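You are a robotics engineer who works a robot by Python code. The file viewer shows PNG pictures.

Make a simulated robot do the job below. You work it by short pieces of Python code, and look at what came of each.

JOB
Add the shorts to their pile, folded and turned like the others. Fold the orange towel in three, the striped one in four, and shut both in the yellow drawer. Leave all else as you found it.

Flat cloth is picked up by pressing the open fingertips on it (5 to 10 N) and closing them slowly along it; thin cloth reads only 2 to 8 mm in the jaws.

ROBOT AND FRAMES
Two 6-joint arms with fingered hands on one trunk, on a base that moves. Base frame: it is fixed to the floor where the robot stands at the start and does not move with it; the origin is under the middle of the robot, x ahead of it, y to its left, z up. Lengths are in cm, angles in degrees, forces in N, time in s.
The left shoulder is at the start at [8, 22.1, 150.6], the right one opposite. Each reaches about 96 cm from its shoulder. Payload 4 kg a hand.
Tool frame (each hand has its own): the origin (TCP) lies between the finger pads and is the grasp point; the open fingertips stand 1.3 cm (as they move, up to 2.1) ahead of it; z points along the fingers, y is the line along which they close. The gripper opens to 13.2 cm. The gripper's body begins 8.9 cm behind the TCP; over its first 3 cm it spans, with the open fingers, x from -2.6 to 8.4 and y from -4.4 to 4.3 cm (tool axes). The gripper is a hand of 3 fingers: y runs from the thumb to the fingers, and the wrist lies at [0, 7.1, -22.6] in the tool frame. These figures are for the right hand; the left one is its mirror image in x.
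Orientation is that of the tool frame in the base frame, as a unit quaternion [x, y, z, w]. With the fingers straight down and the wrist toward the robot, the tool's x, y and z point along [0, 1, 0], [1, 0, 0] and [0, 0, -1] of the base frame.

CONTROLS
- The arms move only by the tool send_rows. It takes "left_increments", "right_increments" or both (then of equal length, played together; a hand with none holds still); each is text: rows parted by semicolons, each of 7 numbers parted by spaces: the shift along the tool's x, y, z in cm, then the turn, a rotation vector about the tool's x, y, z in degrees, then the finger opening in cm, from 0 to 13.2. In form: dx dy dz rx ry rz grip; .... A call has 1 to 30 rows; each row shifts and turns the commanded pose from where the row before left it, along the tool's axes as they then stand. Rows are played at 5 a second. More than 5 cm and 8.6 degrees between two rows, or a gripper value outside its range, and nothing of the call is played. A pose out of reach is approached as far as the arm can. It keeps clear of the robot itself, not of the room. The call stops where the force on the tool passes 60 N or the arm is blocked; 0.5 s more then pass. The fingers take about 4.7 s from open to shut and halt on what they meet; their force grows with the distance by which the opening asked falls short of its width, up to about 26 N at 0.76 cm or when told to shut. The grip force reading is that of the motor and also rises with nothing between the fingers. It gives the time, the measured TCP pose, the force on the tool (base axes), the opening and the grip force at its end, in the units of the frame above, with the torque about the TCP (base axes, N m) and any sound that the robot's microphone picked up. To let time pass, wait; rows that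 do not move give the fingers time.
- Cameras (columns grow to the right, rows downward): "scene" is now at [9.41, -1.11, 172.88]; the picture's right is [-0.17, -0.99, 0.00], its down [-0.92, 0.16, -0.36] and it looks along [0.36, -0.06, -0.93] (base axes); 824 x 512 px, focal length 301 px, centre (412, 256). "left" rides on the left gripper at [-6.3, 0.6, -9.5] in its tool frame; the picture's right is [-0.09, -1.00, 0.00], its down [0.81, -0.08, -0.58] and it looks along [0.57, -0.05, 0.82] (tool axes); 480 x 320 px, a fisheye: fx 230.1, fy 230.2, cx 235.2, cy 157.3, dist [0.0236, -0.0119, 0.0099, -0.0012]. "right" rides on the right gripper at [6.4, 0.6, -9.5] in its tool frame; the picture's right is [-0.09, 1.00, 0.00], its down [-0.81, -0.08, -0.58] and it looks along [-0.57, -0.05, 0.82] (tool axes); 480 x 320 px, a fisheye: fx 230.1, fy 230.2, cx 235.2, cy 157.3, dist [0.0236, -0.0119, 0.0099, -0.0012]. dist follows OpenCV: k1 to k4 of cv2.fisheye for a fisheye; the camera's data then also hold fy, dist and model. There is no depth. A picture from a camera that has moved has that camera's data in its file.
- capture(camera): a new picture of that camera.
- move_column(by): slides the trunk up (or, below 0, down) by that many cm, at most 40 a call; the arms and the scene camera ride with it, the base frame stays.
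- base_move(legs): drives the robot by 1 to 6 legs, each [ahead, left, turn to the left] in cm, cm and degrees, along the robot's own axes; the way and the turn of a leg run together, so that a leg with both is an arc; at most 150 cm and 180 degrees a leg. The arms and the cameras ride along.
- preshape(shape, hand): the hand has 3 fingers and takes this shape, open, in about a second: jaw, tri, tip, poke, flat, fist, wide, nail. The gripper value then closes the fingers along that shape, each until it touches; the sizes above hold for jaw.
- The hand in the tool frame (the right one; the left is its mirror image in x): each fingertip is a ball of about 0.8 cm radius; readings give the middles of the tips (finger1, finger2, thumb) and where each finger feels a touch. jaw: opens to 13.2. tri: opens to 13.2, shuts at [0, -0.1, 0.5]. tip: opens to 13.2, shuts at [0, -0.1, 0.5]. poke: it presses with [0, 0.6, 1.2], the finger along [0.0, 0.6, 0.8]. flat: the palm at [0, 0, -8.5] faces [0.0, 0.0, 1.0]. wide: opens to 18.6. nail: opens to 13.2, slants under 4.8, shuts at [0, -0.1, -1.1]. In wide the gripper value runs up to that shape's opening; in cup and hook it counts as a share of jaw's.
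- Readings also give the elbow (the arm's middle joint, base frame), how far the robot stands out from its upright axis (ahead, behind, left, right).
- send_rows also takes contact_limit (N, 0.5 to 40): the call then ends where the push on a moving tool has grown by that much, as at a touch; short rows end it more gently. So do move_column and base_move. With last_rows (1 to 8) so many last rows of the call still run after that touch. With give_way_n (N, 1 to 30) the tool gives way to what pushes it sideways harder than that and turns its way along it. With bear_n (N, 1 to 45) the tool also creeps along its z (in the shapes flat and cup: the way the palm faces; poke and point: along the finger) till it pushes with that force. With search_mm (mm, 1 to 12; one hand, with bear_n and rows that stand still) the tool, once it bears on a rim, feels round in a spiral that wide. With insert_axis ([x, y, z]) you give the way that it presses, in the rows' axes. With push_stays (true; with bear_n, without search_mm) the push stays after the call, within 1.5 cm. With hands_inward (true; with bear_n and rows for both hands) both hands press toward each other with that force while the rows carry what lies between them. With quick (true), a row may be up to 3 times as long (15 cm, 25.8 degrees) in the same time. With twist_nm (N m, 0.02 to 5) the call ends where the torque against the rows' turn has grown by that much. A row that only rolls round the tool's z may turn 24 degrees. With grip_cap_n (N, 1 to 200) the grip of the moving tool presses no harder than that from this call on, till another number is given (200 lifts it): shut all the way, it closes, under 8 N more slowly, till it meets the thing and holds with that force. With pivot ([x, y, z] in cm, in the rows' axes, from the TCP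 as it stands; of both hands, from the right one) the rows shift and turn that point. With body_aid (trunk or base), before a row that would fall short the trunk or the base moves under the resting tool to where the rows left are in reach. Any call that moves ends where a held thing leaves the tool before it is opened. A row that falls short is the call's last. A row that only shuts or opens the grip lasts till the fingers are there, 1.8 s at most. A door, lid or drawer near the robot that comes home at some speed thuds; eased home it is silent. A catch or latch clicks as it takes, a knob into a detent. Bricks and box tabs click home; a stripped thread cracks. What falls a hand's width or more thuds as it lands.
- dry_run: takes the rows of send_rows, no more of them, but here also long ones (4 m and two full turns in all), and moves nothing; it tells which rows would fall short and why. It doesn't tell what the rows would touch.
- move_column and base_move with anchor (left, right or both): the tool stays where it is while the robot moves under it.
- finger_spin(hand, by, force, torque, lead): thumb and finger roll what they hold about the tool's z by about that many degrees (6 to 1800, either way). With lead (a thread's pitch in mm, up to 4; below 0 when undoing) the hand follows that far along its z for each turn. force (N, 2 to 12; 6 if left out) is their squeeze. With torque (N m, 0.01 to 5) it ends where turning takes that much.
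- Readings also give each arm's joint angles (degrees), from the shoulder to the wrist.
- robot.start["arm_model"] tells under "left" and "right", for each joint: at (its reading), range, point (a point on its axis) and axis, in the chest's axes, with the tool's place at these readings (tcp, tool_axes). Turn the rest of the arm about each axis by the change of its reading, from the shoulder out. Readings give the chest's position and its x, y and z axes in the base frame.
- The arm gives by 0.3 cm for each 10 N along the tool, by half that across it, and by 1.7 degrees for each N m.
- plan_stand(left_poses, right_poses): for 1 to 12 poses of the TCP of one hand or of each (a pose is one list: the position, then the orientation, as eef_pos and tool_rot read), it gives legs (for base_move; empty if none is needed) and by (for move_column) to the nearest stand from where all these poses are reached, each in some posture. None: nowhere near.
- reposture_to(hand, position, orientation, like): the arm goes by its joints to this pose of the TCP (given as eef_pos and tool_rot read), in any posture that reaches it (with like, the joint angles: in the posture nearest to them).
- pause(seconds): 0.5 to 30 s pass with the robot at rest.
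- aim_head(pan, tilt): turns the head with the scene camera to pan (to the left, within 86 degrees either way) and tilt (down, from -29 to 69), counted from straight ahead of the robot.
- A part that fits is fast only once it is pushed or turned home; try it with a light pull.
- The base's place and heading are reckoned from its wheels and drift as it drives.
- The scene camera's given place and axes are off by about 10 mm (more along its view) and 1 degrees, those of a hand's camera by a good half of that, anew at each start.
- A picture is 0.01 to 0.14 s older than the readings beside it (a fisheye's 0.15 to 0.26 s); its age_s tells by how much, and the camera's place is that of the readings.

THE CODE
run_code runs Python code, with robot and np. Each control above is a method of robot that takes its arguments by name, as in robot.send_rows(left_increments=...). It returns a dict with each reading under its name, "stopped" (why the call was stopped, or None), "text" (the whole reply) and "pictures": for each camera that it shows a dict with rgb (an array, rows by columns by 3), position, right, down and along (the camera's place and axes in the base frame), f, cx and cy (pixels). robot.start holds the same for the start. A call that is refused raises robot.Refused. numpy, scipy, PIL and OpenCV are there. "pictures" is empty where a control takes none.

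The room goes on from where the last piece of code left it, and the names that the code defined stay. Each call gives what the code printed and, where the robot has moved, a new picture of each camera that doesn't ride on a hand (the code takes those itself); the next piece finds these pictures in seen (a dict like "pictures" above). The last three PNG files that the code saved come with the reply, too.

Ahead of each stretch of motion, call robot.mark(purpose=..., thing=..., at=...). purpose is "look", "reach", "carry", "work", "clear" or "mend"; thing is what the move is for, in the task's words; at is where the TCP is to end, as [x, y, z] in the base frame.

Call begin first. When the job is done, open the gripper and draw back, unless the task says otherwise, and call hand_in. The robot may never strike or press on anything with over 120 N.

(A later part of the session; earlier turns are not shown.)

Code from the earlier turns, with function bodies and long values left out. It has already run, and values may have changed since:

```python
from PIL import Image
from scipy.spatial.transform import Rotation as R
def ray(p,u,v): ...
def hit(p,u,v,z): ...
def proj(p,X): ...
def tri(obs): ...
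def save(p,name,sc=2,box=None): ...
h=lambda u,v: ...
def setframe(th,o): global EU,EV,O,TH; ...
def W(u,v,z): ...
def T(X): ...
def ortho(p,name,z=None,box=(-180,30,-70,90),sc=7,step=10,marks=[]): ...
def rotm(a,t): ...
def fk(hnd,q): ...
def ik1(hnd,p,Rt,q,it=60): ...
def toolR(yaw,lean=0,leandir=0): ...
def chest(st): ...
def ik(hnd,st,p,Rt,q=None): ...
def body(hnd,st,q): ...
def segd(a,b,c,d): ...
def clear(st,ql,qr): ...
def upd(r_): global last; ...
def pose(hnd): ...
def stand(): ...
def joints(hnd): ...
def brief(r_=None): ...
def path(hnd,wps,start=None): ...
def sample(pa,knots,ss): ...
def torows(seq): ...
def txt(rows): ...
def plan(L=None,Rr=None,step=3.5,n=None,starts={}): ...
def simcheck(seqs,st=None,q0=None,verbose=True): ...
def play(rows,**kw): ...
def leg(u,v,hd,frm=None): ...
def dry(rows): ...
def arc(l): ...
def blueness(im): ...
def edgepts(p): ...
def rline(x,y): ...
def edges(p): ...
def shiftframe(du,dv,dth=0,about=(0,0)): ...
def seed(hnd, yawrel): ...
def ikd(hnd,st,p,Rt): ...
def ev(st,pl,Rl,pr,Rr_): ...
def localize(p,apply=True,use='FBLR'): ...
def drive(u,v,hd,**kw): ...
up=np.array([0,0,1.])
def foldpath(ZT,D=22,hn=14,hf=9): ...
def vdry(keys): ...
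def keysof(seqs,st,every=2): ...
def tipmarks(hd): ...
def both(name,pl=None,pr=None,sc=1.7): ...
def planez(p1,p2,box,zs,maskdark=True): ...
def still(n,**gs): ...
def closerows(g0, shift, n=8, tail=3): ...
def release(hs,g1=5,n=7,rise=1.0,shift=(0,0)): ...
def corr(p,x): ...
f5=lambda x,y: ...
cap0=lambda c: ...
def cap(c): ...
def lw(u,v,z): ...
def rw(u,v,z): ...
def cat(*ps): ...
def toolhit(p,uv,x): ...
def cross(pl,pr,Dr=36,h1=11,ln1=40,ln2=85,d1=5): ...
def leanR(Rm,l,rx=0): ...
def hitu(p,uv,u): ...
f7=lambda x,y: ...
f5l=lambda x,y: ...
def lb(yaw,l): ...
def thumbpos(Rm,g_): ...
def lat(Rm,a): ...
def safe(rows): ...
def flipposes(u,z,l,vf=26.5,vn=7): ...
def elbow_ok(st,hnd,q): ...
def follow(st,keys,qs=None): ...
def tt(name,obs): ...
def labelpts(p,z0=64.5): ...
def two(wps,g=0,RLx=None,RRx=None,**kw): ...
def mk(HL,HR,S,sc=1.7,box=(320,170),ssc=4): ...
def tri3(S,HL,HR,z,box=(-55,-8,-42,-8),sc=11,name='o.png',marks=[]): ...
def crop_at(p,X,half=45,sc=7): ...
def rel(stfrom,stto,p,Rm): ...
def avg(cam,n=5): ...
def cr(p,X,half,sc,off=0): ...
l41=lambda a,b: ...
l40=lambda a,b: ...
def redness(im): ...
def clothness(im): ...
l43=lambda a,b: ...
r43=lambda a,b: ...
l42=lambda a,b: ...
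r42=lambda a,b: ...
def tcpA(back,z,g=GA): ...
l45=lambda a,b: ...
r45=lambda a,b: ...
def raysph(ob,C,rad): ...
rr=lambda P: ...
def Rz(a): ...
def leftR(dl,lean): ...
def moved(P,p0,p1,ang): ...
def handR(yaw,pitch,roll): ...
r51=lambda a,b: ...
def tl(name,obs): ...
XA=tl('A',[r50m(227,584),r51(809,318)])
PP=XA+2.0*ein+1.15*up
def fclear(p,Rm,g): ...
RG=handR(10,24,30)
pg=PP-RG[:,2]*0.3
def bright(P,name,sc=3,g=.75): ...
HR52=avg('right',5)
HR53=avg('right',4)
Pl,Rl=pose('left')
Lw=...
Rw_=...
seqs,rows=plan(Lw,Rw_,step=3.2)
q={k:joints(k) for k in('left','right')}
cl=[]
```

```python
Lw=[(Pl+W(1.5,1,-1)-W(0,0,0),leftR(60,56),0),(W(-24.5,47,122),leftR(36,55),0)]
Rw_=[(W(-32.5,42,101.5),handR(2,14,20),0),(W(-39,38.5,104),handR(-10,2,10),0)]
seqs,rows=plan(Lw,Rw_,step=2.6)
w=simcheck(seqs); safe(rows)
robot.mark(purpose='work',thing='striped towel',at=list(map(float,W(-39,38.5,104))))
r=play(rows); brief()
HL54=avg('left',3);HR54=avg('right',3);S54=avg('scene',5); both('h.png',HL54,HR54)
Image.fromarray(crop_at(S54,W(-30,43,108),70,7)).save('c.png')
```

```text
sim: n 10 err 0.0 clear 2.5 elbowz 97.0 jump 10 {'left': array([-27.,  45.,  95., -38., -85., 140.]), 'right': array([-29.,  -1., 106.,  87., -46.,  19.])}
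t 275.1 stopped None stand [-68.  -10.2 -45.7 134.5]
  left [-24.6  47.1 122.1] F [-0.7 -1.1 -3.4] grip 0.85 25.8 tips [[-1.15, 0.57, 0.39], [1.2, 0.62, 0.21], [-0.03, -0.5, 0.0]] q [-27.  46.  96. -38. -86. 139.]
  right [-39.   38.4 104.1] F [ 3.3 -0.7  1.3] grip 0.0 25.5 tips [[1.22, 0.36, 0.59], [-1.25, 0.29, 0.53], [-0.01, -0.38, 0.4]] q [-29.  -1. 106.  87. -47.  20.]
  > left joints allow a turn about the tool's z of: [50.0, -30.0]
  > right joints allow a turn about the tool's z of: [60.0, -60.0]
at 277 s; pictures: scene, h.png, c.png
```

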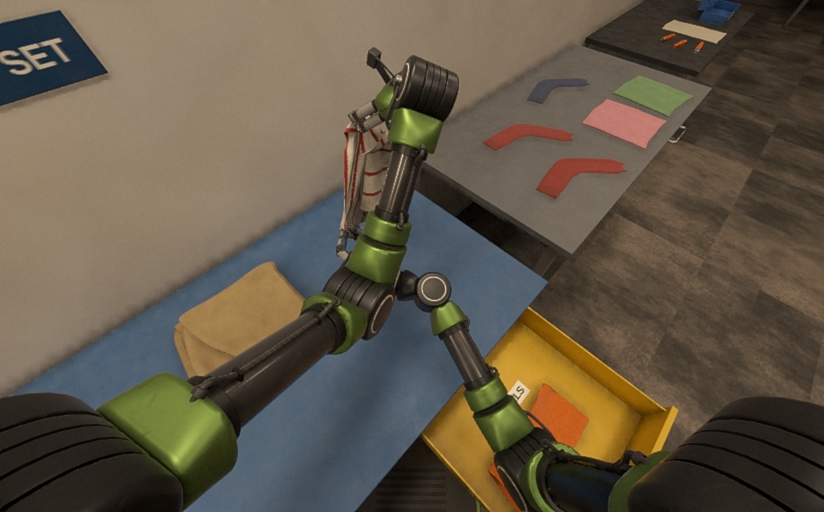

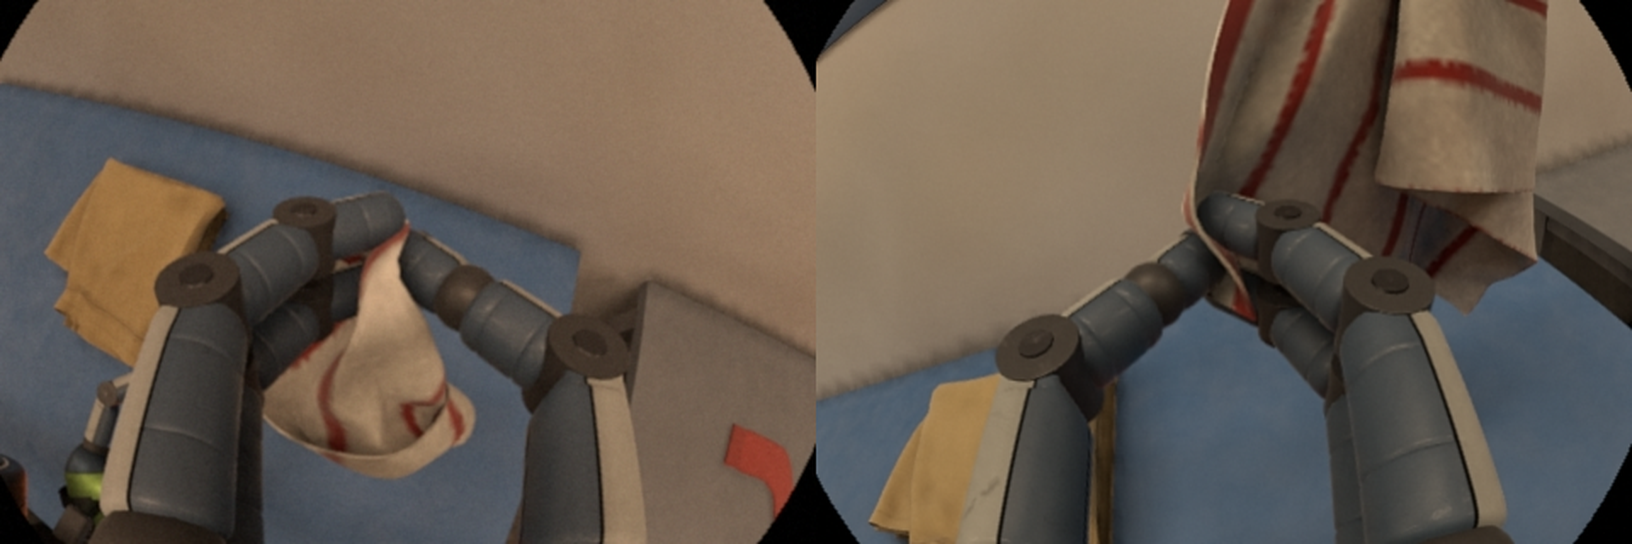

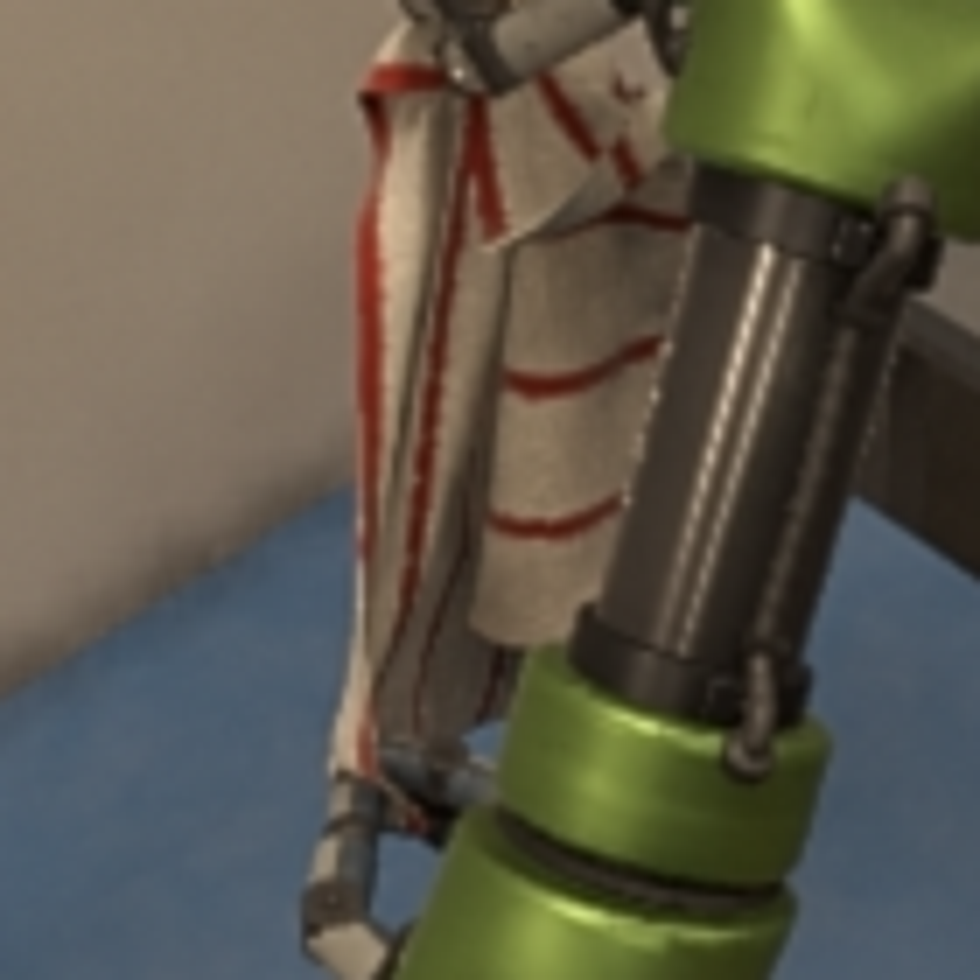

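```python
e_=np.array([0.342,0.94]);n_=np.array([-0.94,0.342]);SP=23.3
A1=np.array([-44,22.5]);A2_=np.array([-20,13.8])
def AB(a,z,zl=None): return W(*(a+SP*e_),z if zl is None else zl),W(*a,z)
RLu=toolR(70,45,-20);RRu=handR(-20,-45,0)
Lw=[(W(-28.5,47.5,119),leftR(18,52),0),(W(-33.5,46,114),leftR(5,48),0),(AB(A1,110)[0],RLu,0)]
Rw_=[(W(-40,33,105),handR(-14,-10,6),0),(W(-42.5,25.8,108),handR(-18,-30,2),0),(AB(A1,110)[1],RRu,0)]
p1=plan(Lw,Rw_,step=3.2); w=simcheck(p1[0])
print(np.round([np.linalg.norm(a[0]-b[0]) for a,b in zip(p1[0]['left'],p1[0]['right'])],1))
ks=[(A1-2*n_,107),((A1+A2_)/2-n_,96),(A2_,84.5)]
p2=plan([(AB(a,z)[0],RLu,0) for a,z in ks],[(AB(a,z)[1],RRu,0) for a,z in ks],step=2.6,starts={k:p1[0][k][-1] for k in p1[0]})
w2=simcheck(p2[0],q0=w[4]); dry(cat(p1,p2)[1])
def clseq(seqs,q0=None,st=None):
    st=st or stand(); q=dict(q0) if q0 else {k:joints(k) for k in('left','right')};cl=[]
    for a,b in zip(seqs['left'],seqs['right']):
        q['left']=ik('left',st,a[0],a[1],q['left'])[0];q['right']=ik('right',st,b[0],b[1],q['right'])[0];cl.append(clear(st,q['left'],q['right']))
    print(np.round(cl,1))
clseq(cat(p1,p2)[0])
```

```text
sim: n 11 err 1.4 clear 1.0 elbowz 96.8 jump 12 {'left': array([ -9.,  16., 130.,  12., -90., 115.]), 'right': array([ -36.,    4.,  146.,   33., -100.,  105.])}
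[24.6 24.4 24.  23.5 23.2 23.  22.8 22.9 23.  23.1 23.2 23.3]
sim: n 15 err 1.4 clear 4.4 elbowz 96.8 jump 7 {'left': array([-32.,  28.,  64., -11., -35., 136.]), 'right': array([ 13.,  -8., 110.,  58., -96.,  44.])}
dry: left hand would fall short: row 2, 3 (row 2: the arm would meet the other arm; short by 0.6 cm and 2.0 degrees; the last pose is in reach with the trunk moved by -25.0 cm; with body_aid the robot looks for a place from which the rows are in reach)
right hand would fall short: row 2, 3, 5, 6 (row 2: the arm would meet the other arm; short by 1.2 cm and 3.0 degrees; another posture of the arm reaches the last pose; with body_aid the robot looks for a place from which the rows are in reach)
[2.6 2.1 1.6 1.2 1.  1.2 1.8 2.8 3.7 4.2 4.4 4.4 4.6 4.9 5.1 5.4 5.6 5.7 5.8 6.  6.1 6.1 6.1 6.1 6.1 6.1 6.1]
at 277 s; pictures: scene
```

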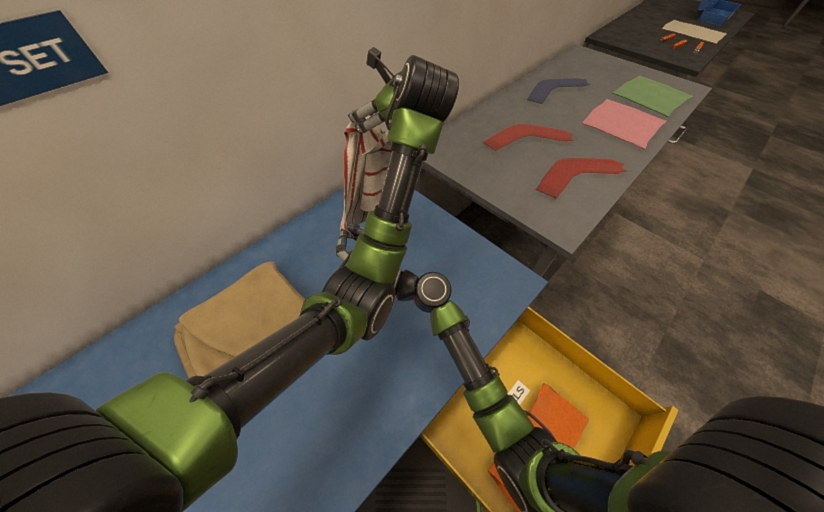

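```python
A1=np.array([-41,23.5]);A2_=np.array([-17.5,15])
RRu=handR(-17,-40,0)
Lw=[(W(-28,48,120.5),leftR(14,52),0),(W(-31.5,47,114.5),leftR(2,48),0),(AB(A1,109.5)[0],RLu,0)]
Rw_=[(W(-37.5,33.5,104.5),handR(-8,-4,8),0),(W(-39.5,26.5,107.5),handR(-12,-24,3),0),(AB(A1,109.5)[1],RRu,0)]
p1=plan(Lw,Rw_,step=3.0); w=simcheck(p1[0])
print(np.round([np.linalg.norm(a[0]-b[0]) for a,b in zip(p1[0]['left'],p1[0]['right'])],1))
ks=[(A1-2*n_,107),((A1+A2_)/2-n_,96),(A2_,84.5)]
p2=plan([(AB(a,z)[0],RLu,0) for a,z in ks],[(AB(a,z)[1],RRu,0) for a,z in ks],step=2.6,starts={k:p1[0][k][-1] for k in p1[0]})
w2=simcheck(p2[0],q0=w[4]); dry(cat(p1,p2)[1]); clseq(cat(p1,p2)[0])
```

```text
sim: n 12 err 0.0 clear 2.6 elbowz 96.8 jump 11 {'left': array([-11.,  19., 124.,  11., -87., 115.]), 'right': array([-29.,   2., 146.,  40., -96.,  95.])}
[24.6 24.4 24.1 23.8 23.7 23.5 23.3 23.1 23.1 23.1 23.2 23.3 23.3]
sim: n 15 err 0.0 clear 5.4 elbowz 96.8 jump 7 {'left': array([-31.,  33.,  55., -11., -32., 136.]), 'right': array([ 16.,  -4., 104.,  61., -97.,  36.])}
dry: every row is in reach
[2.6 2.7 3.1 3.9 4.6 5.5 5.7 6.  6.4 6.3 5.9 5.5 5.4 5.6 5.8 5.9 6.1 6.4 6.5 6.6 6.8 6.9 7.  7.  7.  7.  7.  7. ]
at 277 s; pictures: scene
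```

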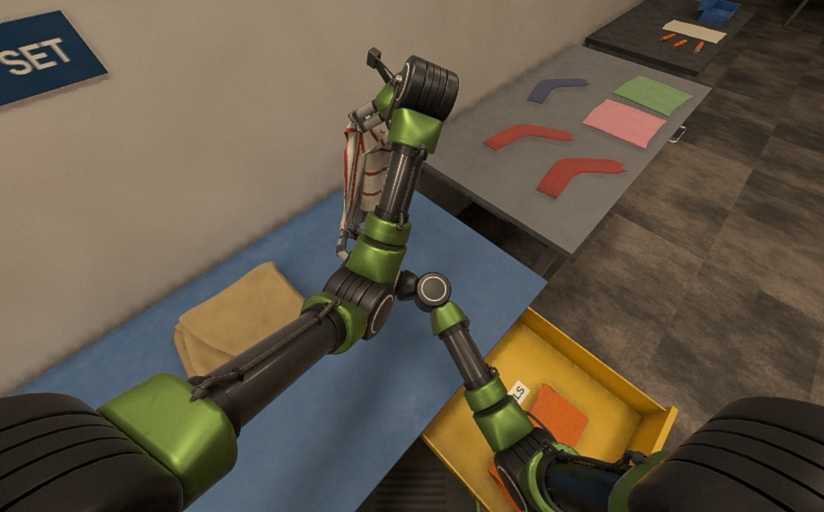

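```python
robot.mark(purpose='work',thing='striped towel',at=list(map(float,AB(A1,109.5)[1])))
r=play(p1[1]); brief()
HL55=avg('left',3);HR55=avg('right',3);S55=avg('scene',5); both('h.png',HL55,HR55)
Image.fromarray(crop_at(S55,W(-37,34,97),80,6)).save('c.png')
```

```text
t 280.6 stopped None stand [-68.1 -10.2 -45.7 134.5]
  left [-32.9  45.3 109.5] F [ 0.2 -0.4 -0.2] grip 0.85 25.5 tips [[-1.15, 0.57, 0.39], [1.2, 0.62, 0.21], [-0.03, -0.5, 0.0]] q [-11.  19. 124.  11. -87. 115.]
  right [-41.   23.5 109.5] F [ 1.2  0.5 -0.1] grip 0.0 26.0 tips [[1.22, 0.36, 0.59], [-1.22, 0.2, 0.41], [0.05, -0.32, 0.38]] q [-29.   2. 146.  39. -96.  95.]
  > left joints allow a turn about the tool's z of: [40.0, -50.0]
  > right joints allow a turn about the tool's z of: [20.0, -20.0]
at 282 s; pictures: scene, h.png, c.png
```

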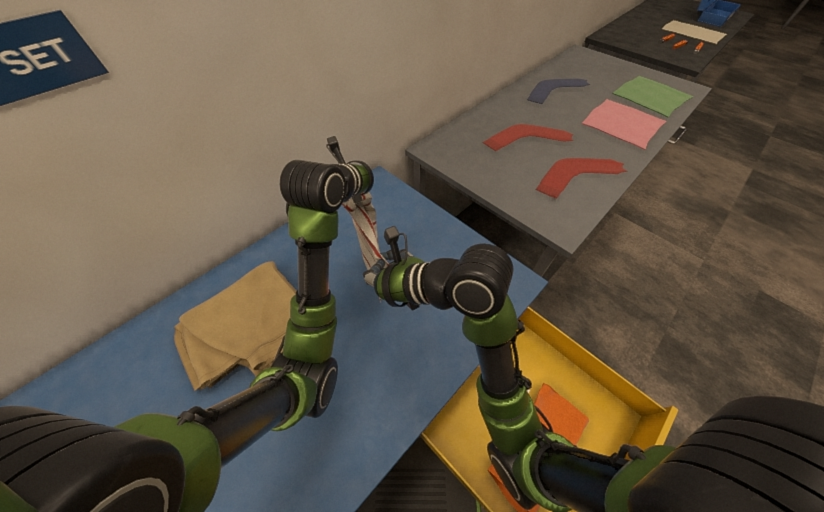

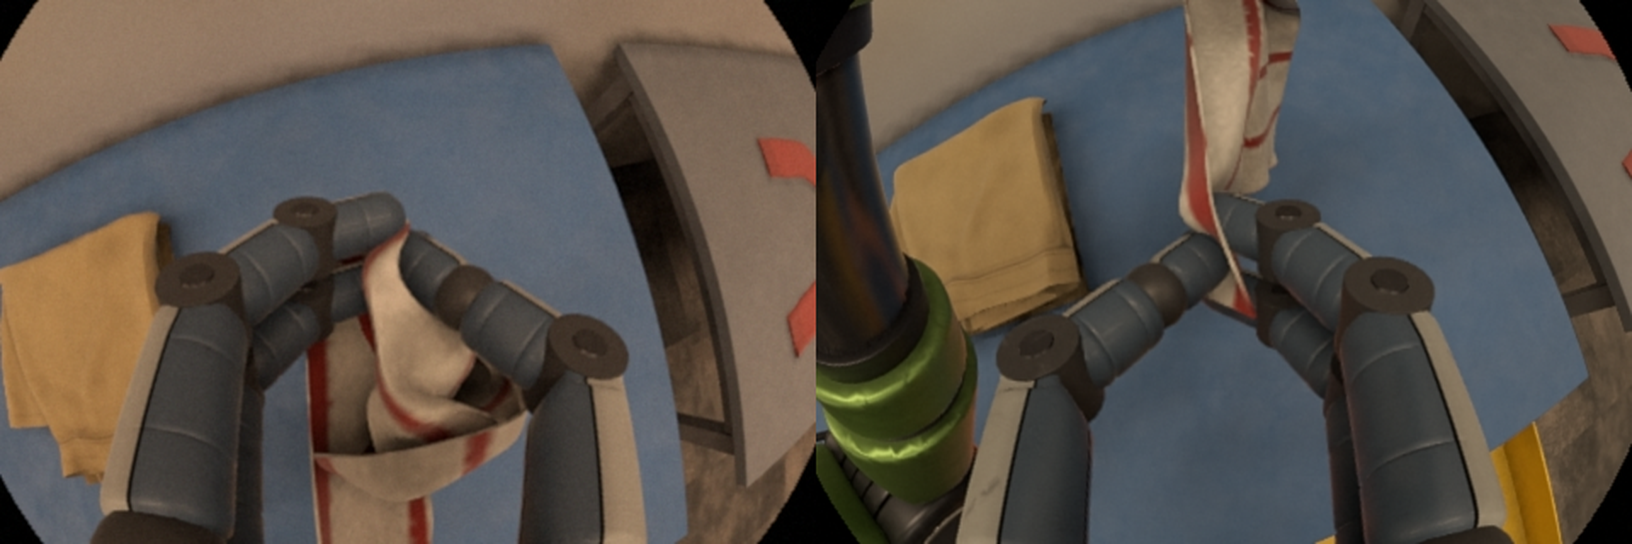

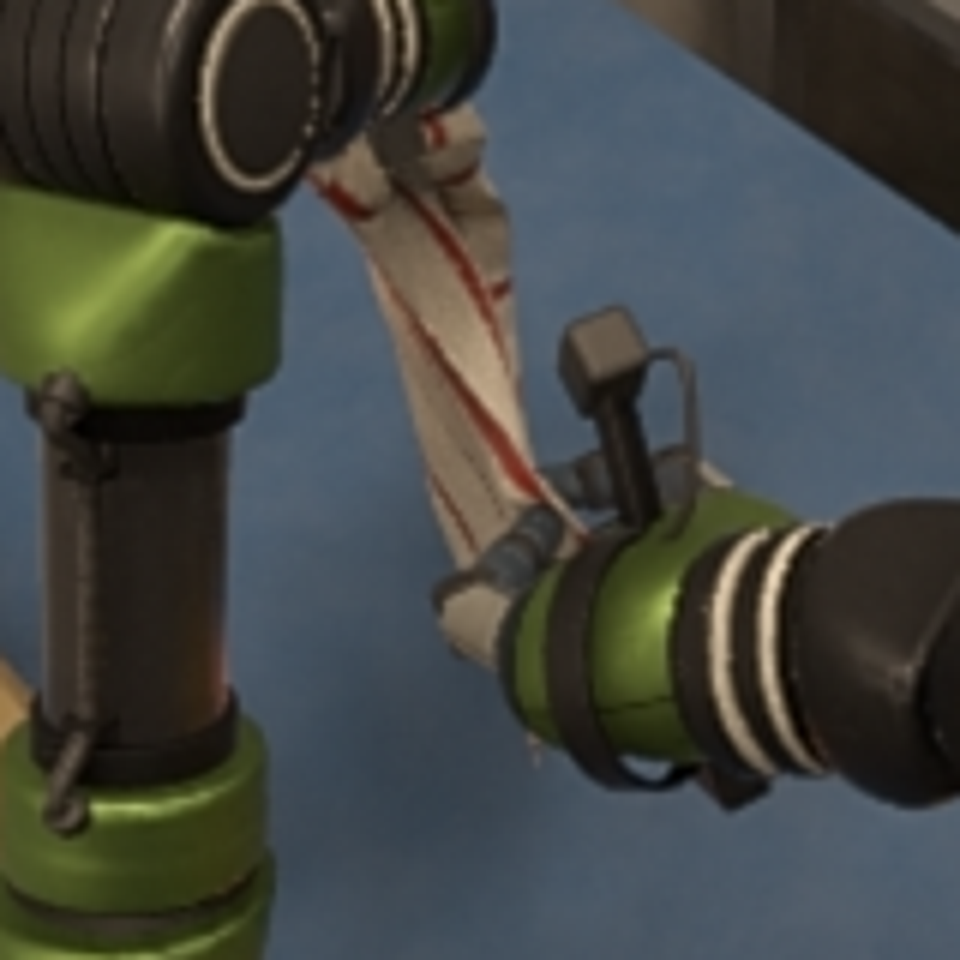

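```python
ks=[(A1-2*n_,107),((A1+A2_)/2-n_,96),(A2_,84.5)]
seqs,rows=plan([(AB(a,z)[0],RLu,0) for a,z in ks],[(AB(a,z)[1],RRu,0) for a,z in ks],step=2.4)
simcheck(seqs); safe(rows)
robot.mark(purpose='carry',thing='striped towel',at=list(map(float,AB(A2_,84.5)[1])))
r=play(rows); brief()
HL56=avg('left',3);HR56=avg('right',3);S56=avg('scene',5); both('h.png',HL56,HR56)
ortho(S56,'o.png',z=80.4,box=(-60,5,-2,60),sc=14,step=5)
```

```text
sim: n 16 err 0.0 clear 5.2 elbowz 96.8 jump 7 {'left': array([-31.,  33.,  55., -11., -32., 136.]), 'right': array([ 16.,  -4., 104.,  61., -97.,  36.])}
t 286.0 stopped None stand [-67.9 -10.3 -45.7 134.5]
  left [-9.5 37.  84.4] F [ 0.4 -0.6  0.1] grip 0.85 25.8 tips [[-1.15, 0.57, 0.39], [1.2, 0.62, 0.21], [-0.03, -0.5, 0.0]] q [-31.  33.  56. -12. -32. 136.]
  right [-17.5  15.1  84.5] F [ 0.   0.  -0.5] grip 0.0 26.3 tips [[1.22, 0.36, 0.59], [-1.22, 0.2, 0.41], [0.05, -0.32, 0.38]] q [ 16.  -4. 104.  61. -97.  36.]
  > left joints allow a turn about the tool's z of: [80.0, -10.0]
  > right joints allow a turn about the tool's z of: [120.0, -210.0]
at 286 s; pictures: scene, h.png, o.png
```

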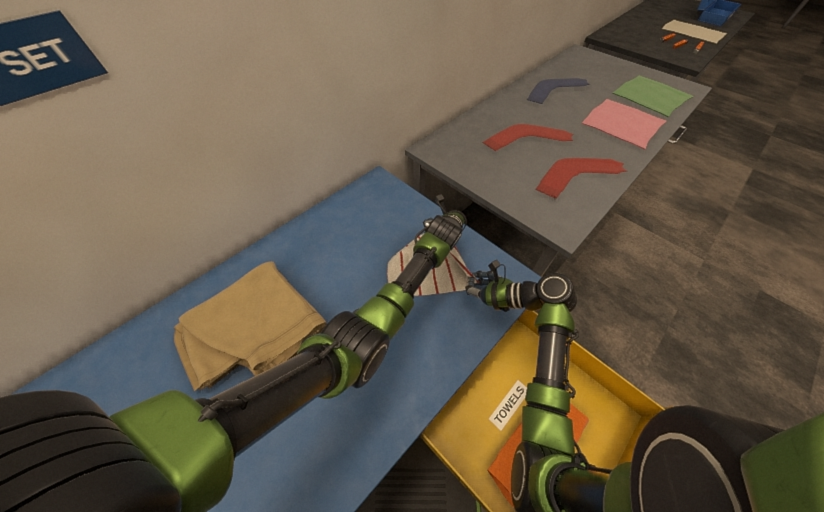

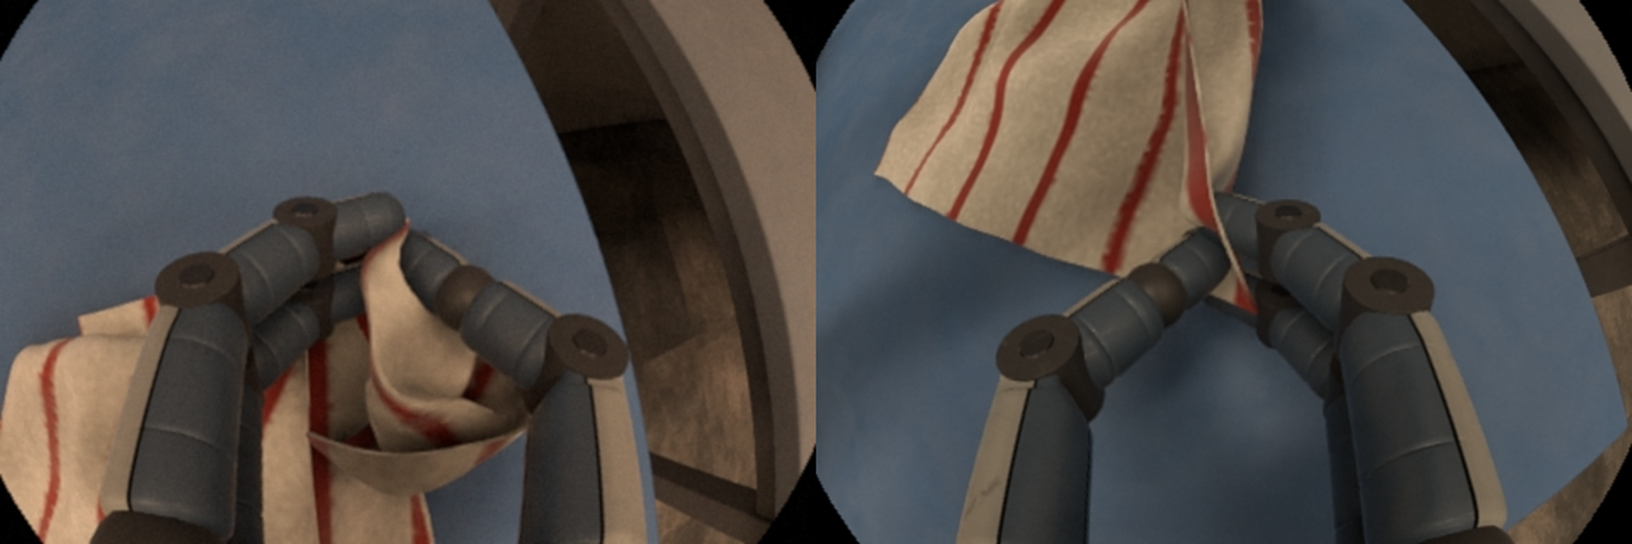

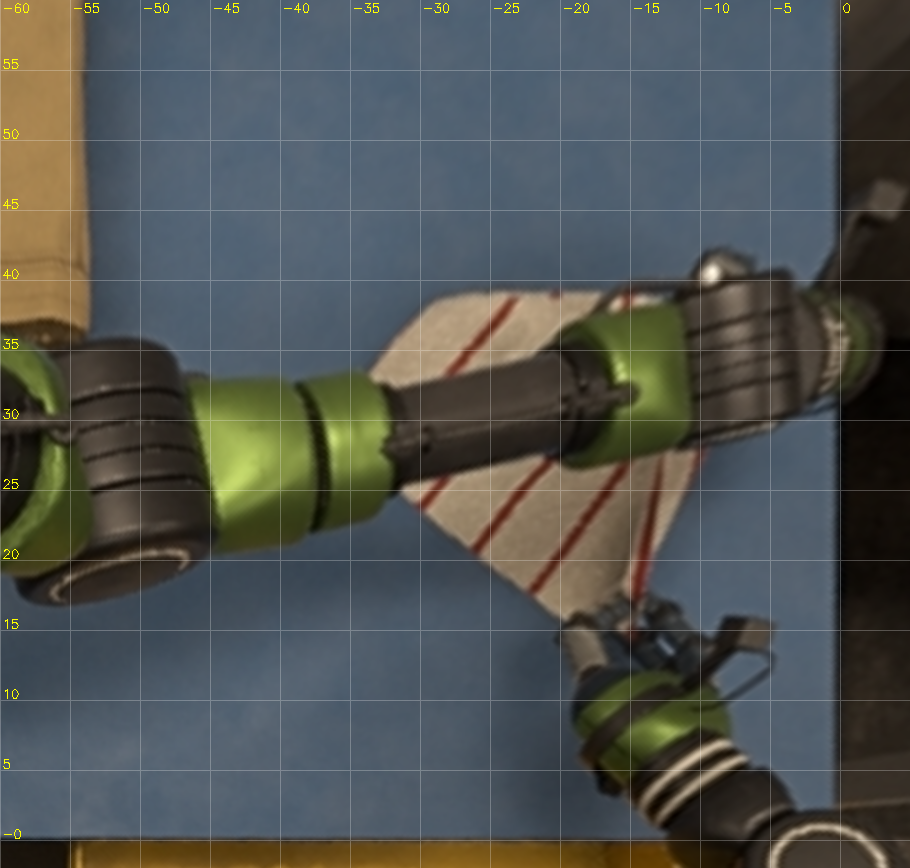

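```python
r56=lambda a,b:(HR56,(a-816)/1.7-.2,b/1.7-.2)
XD=hit(*r56(876,175),80.4); print('D',np.round(T(XD),1),[np.round(T(hit(*r56(*q),80.4))[:2],1) for q in((908,194),(952,217),(1019,243),(900,122),(975,20))])
ee=np.array([0.62,0.785]);nn=np.array([-0.785,0.62])
D2=T(XD)[:2]; q=D2-4.1*nn+2.3*ee
RD=toolR(52); PD=W(*q,84.2)
Pl,Rl=pose('left')
rl=release(['left'],g1=4.6,n=6,rise=0.6)
p0=Pl+up*0.6
seqs,rows=plan([(p0+up*5+W(-1.5,0,0)-W(0,0,0),toolR(68,40,-22),4.6),(W(-24,32,91),toolR(57,14,-30),4.6),(PD+up*2.5,toolR(53,2,-35),4.6),(PD,RD,4.6)],None,step=3.2,starts={'left':(p0,Rl,4.6)})
rows={'left':rl['left']+rows['left']}
simcheck(seqs); seqs['right']=[pose('right')+(0,)]*len(seqs['left']); clseq(seqs); safe(rows)
robot.mark(purpose='mend',thing='striped towel',at=list(map(float,PD)))
r=play(rows); brief()
HL57=avg('left',3);HR57=avg('right',3);S57=avg('scene',4); both('h.png',HL57,HR57)
ortho(HL57,'o.png',z=80.4,box=(-45,-15,15,42),sc=26,step=2,marks=tipmarks('left'))
```

```text
D [-36.1  30.   80.4] [array([-32.7,  26.7]), array([-29.3,  23.5]), array([-25.5,  20.3]), array([-34. ,  33.5]), array([-27.7,  40.6])]
sim: n 12 err 0.0 clear 7.0 elbowz 99.1 jump 8 {'left': array([-15.,  15.,  94.,  36., -91., 120.]), 'right': array([ 16.,  -4., 104.,  61., -97.,  36.])}
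[ 7.1  8.4 10.9 12.5 13.3 13.7 12.8 12.3 12.3 12.5 13.  12.9 12.8]
t 292.1 stopped None stand [-68.  -10.2 -45.7 134.5]
  left [-31.4  29.4  84.3] F [ 0.1  0.2 -0.3] grip 4.55 0.1 tips [[-1.16, 3.14, 0.45], [1.28, 3.09, 0.48], [0.0, -3.15, 0.39]] q [-15.  14.  95.  36. -91. 120.]
  right [-17.5  15.1  84.5] F [ 0.1 -0.1 -0.2] grip 0.0 25.2 tips [[1.22, 0.36, 0.59], [-1.22, 0.2, 0.41], [0.05, -0.32, 0.38]] q [ 16.  -4. 104.  61. -97.  36.]
  > left joints allow a turn about the tool's z of: [40.0, -50.0]
at 293 s; pictures: scene, h.png, o.png
```

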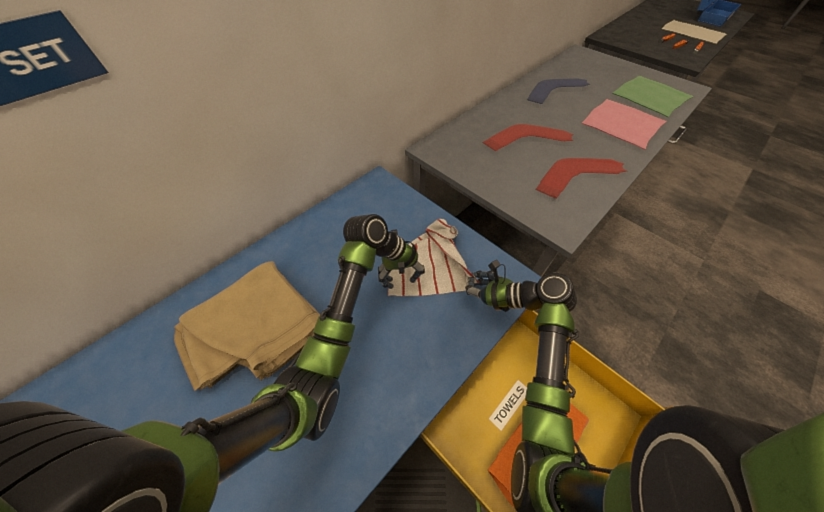

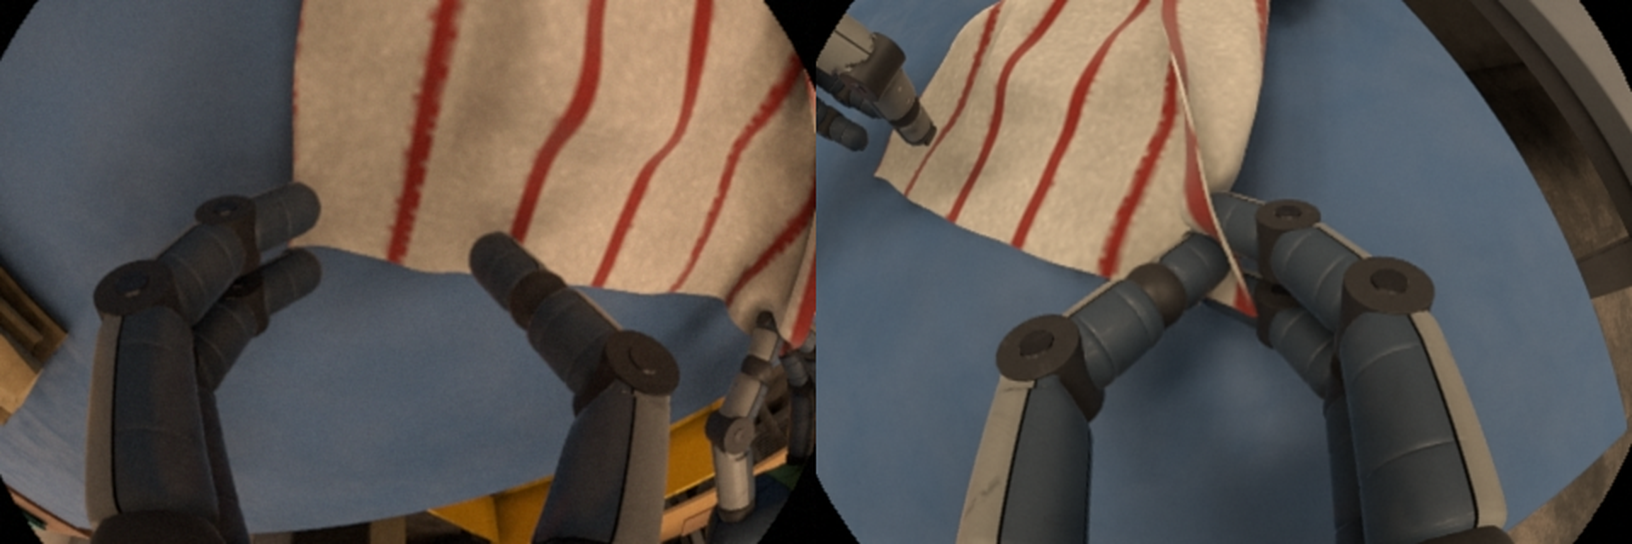

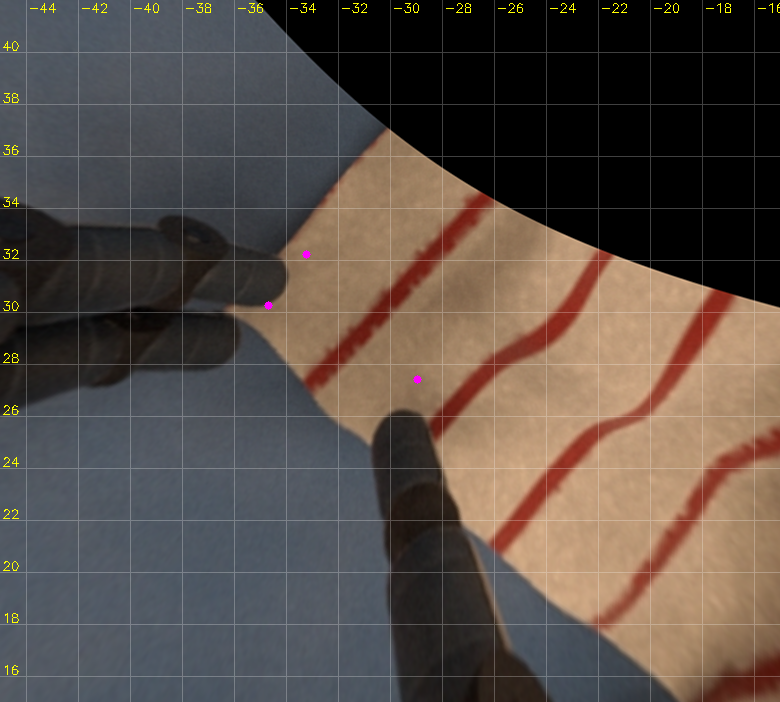

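```python
q2=q-0.3*nn-0.1*ee
robot.mark(purpose='work',thing='striped towel',at=list(map(float,W(*q2,81.3))))
seqs,rows=plan([(W(*q2,81.65),RD,4.6)],None,n=3)
r=play(safe(rows))
r=play(still(4,left=4.6),bear_n=6); brief()
r=play({'left':closerows(4.6,0,n=8,tail=2)},bear_n=6); brief()
HL58=avg('left',3);HR58=avg('right',3); both('h.png',HL58,HR58)
```

```text
t 294.8 stopped None stand [-68.1 -10.3 -45.7 134.5]
  left [-31.2  28.9  81.5] F [-1.1  0.6  6.4] grip 4.62 0.1 tips [[-1.16, 3.14, 0.45], [1.28, 3.09, 0.48], [0.0, -3.15, 0.39]] q [-16.  14.  91.  36. -87. 118.]
  right [-17.5  15.1  84.5] F [ 0.4 -0.1 -0.3] grip 0.0 26.2 tips [[1.22, 0.36, 0.59], [-1.22, 0.2, 0.41], [0.05, -0.32, 0.38]] q [ 16.  -4. 104.  61. -97.  36.]
  > left joints allow a turn about the tool's z of: [50.0, -50.0]
t 300.5 stopped None stand [-68.1 -10.3 -45.7 134.5]
  left [-31.2  28.9  81.5] F [ 0.2 -0.6  6. ] grip 0.0 26.0 tips [[-1.21, 0.6, 0.53], [1.27, 0.49, 0.47], [0.07, -0.94, 0.4]] q [-16.  14.  91.  36. -87. 117.]
  right [-17.6  15.1  84.5] F [-0.4 -0.6 -0.7] grip 0.0 26.4 tips [[1.22, 0.36, 0.59], [-1.22, 0.2, 0.41], [0.05, -0.32, 0.38]] q [ 16.  -4. 104.  61. -97.  36.]
  > left joints allow a turn about the tool's z of: [50.0, -50.0]
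at 301 s; pictures: scene, h.png
```

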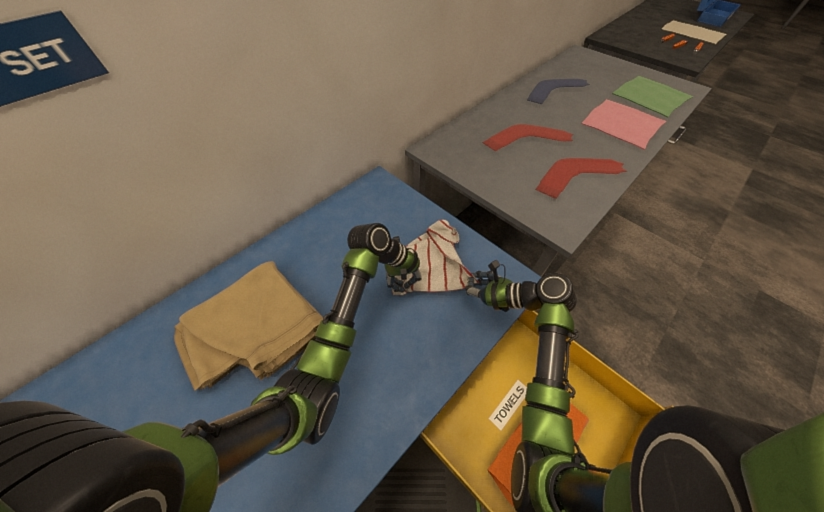

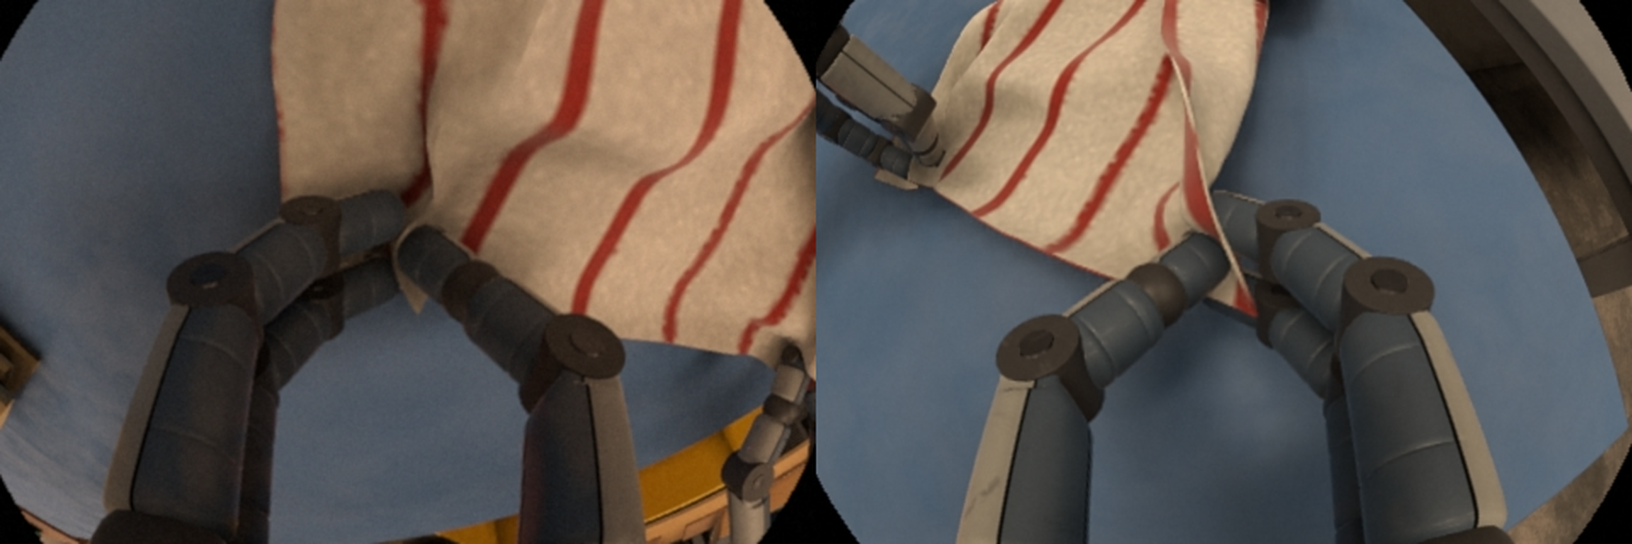

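```python
YE=-25
def dirs(y): a=np.radians(y); return np.array([-np.sin(a),np.cos(a)]),np.array([-np.cos(a),-np.sin(a)])
ee,nn=dirs(YE); print(ee,nn)
def fw(a,y=None):
    y=YE if y is None else y; return toolR(0,a,y)@toolR(0).T
def RLh(a,y=None): y=YE if y is None else y; return fw(a,y)@toolR(y+90)
def RRh(a,y=None,s=35): y=YE if y is None else y; return fw(a,y)@toolR(y-90,s,y+90)
CC=np.array([-32,27.5]); HS=19.8
def LR(s,z,c=None):
    m=(CC if c is None else c)+s*ee-2*nn; return W(*(m+HS/2*nn),z),W(*(m-HS/2*nn),z)
Pl,Rl=pose('left');Pr,Rr0=pose('right')
Lw=[(Pl+up*6+W(0.3,0.5,0)-W(0,0,0),RLh(4,-38),0),(LR(8,102)[0],RLh(28,-30),0),(LR(17,123)[0],RLh(55),0)]
Rw_=[(Pr+up*3.5,R.from_rotvec(0.25*R.from_matrix(RRh(28)@Rr0.T).as_rotvec()).as_matrix()@Rr0,0),(LR(8,102)[1],RRh(34,-30,25),0),(LR(17,123)[1],RRh(58,s=25),0)]
p1=plan(Lw,Rw_,step=3.0); w=simcheck(p1[0]); dry(p1[1]); clseq(p1[0])
print(np.round([np.linalg.norm(a[0]-b[0]) for a,b in zip(p1[0]['left'],p1[0]['right'])],1))
ks=[(15,117,50),(0,101,28),(-17,83,5)]
p2=plan([(LR(s,z)[0],RLh(a),0) for s,z,a in ks],[(LR(s,z)[1],RRh(a+5,s=30),0) for s,z,a in ks],step=3,starts={k:p1[0][k][-1] for k in p1[0]})
w2=simcheck(p2[0],q0=w[4]); vdry(keysof(cat(p1,p2)[0],stand(),2))
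```

```text
[0.4 0.9] [-0.9  0.4]
sim: n 18 err 0.0 clear 12.3 elbowz 96.9 jump 6 {'left': array([-10.,  33., 128.,  13., -97., 109.]), 'right': array([  1.,  45.,  89.,  81., -99.,  73.])}
dry: every row is in reach
[12.6 12.5 12.5 12.5 12.5 12.4 12.3 12.3 12.4 12.7 12.9 13.1 13.2 13.2 13.2 13.1 13.  12.9 12.8]
[19.6 19.5 19.5 19.5 19.5 19.4 19.3 19.3 19.4 19.7 19.9 20.1 20.2 20.2 20.2 20.1 20.  19.9 19.8]
sim: n 19 err 6.3 clear 12.8 elbowz 96.8 jump 3 {'left': array([-31., -19., 128.,  21., -75., 141.]), 'right': array([  17.,   -0.,  100.,   73., -114.,   77.])}
dry: right hand would fall short: row 17, 18, 19, 20 (row 17: joint 5 at its end (1 is at the shoulder); short by 6.2 cm and 6.0 degrees; the last pose is in reach with the trunk moved by 15.0 cm; with body_aid the robot looks for a place from which the rows are in reach)
at 301 s; pictures: scene
```

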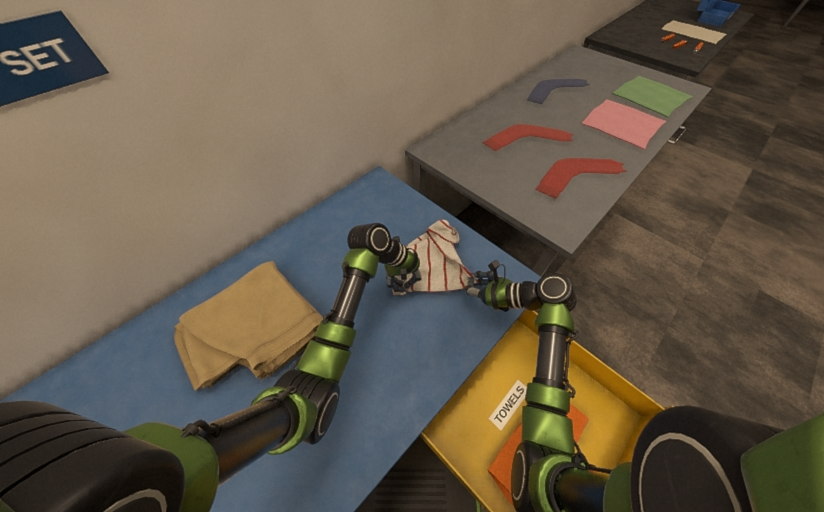

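```python
HS=19.3
Lw=[(Pl+up*6+W(0.3,0.5,0)-W(0,0,0),RLh(4,-38),0),(LR(8,102)[0],RLh(28,-30),0),(LR(17,123)[0],RLh(55),0)]
Rw_=[(Pr+up*3.5,R.from_rotvec(0.25*R.from_matrix(RRh(28)@Rr0.T).as_rotvec()).as_matrix()@Rr0,0),(LR(8,102)[1],RRh(34,-30,20),0),(LR(17,123)[1],RRh(58,s=20),0)]
p1=plan(Lw,Rw_,step=2.8); safe(p1[1])
robot.mark(purpose='work',thing='striped towel',at=list(map(float,LR(17,123)[0])))
r=play(p1[1]); brief()
HL59=avg('left',3);HR59=avg('right',3);S59=avg('scene',5); both('h.png',HL59,HR59)
Image.fromarray(crop_at(S59,W(-23,42,103),90,5)).save('c.png')
```

```text
t 304.9 stopped None stand [-67.9 -10.1 -45.7 134.5]
  left [-31.7  46.2 122.8] F [ 0.6  0.9 -0.6] grip 0.0 26.2 tips [[-1.21, 0.6, 0.53], [1.23, 0.49, 0.51], [0.0, -0.83, 0.29]] q [-11.  32. 128.  12. -97. 110.]
  right [-14.   38.2 122.9] F [-0.  -0.6 -0.4] grip 0.0 25.9 tips [[1.2, 0.27, 0.45], [-1.28, 0.28, 0.45], [-0.03, -0.33, 0.28]] q [  0.  44.  94.  76. -98.  77.]
  > left joints allow a turn about the tool's z of: [20.0, -60.0]
  > right joints allow a turn about the tool's z of: [90.0, -30.0]
at 308 s; pictures: scene, h.png, c.png
```

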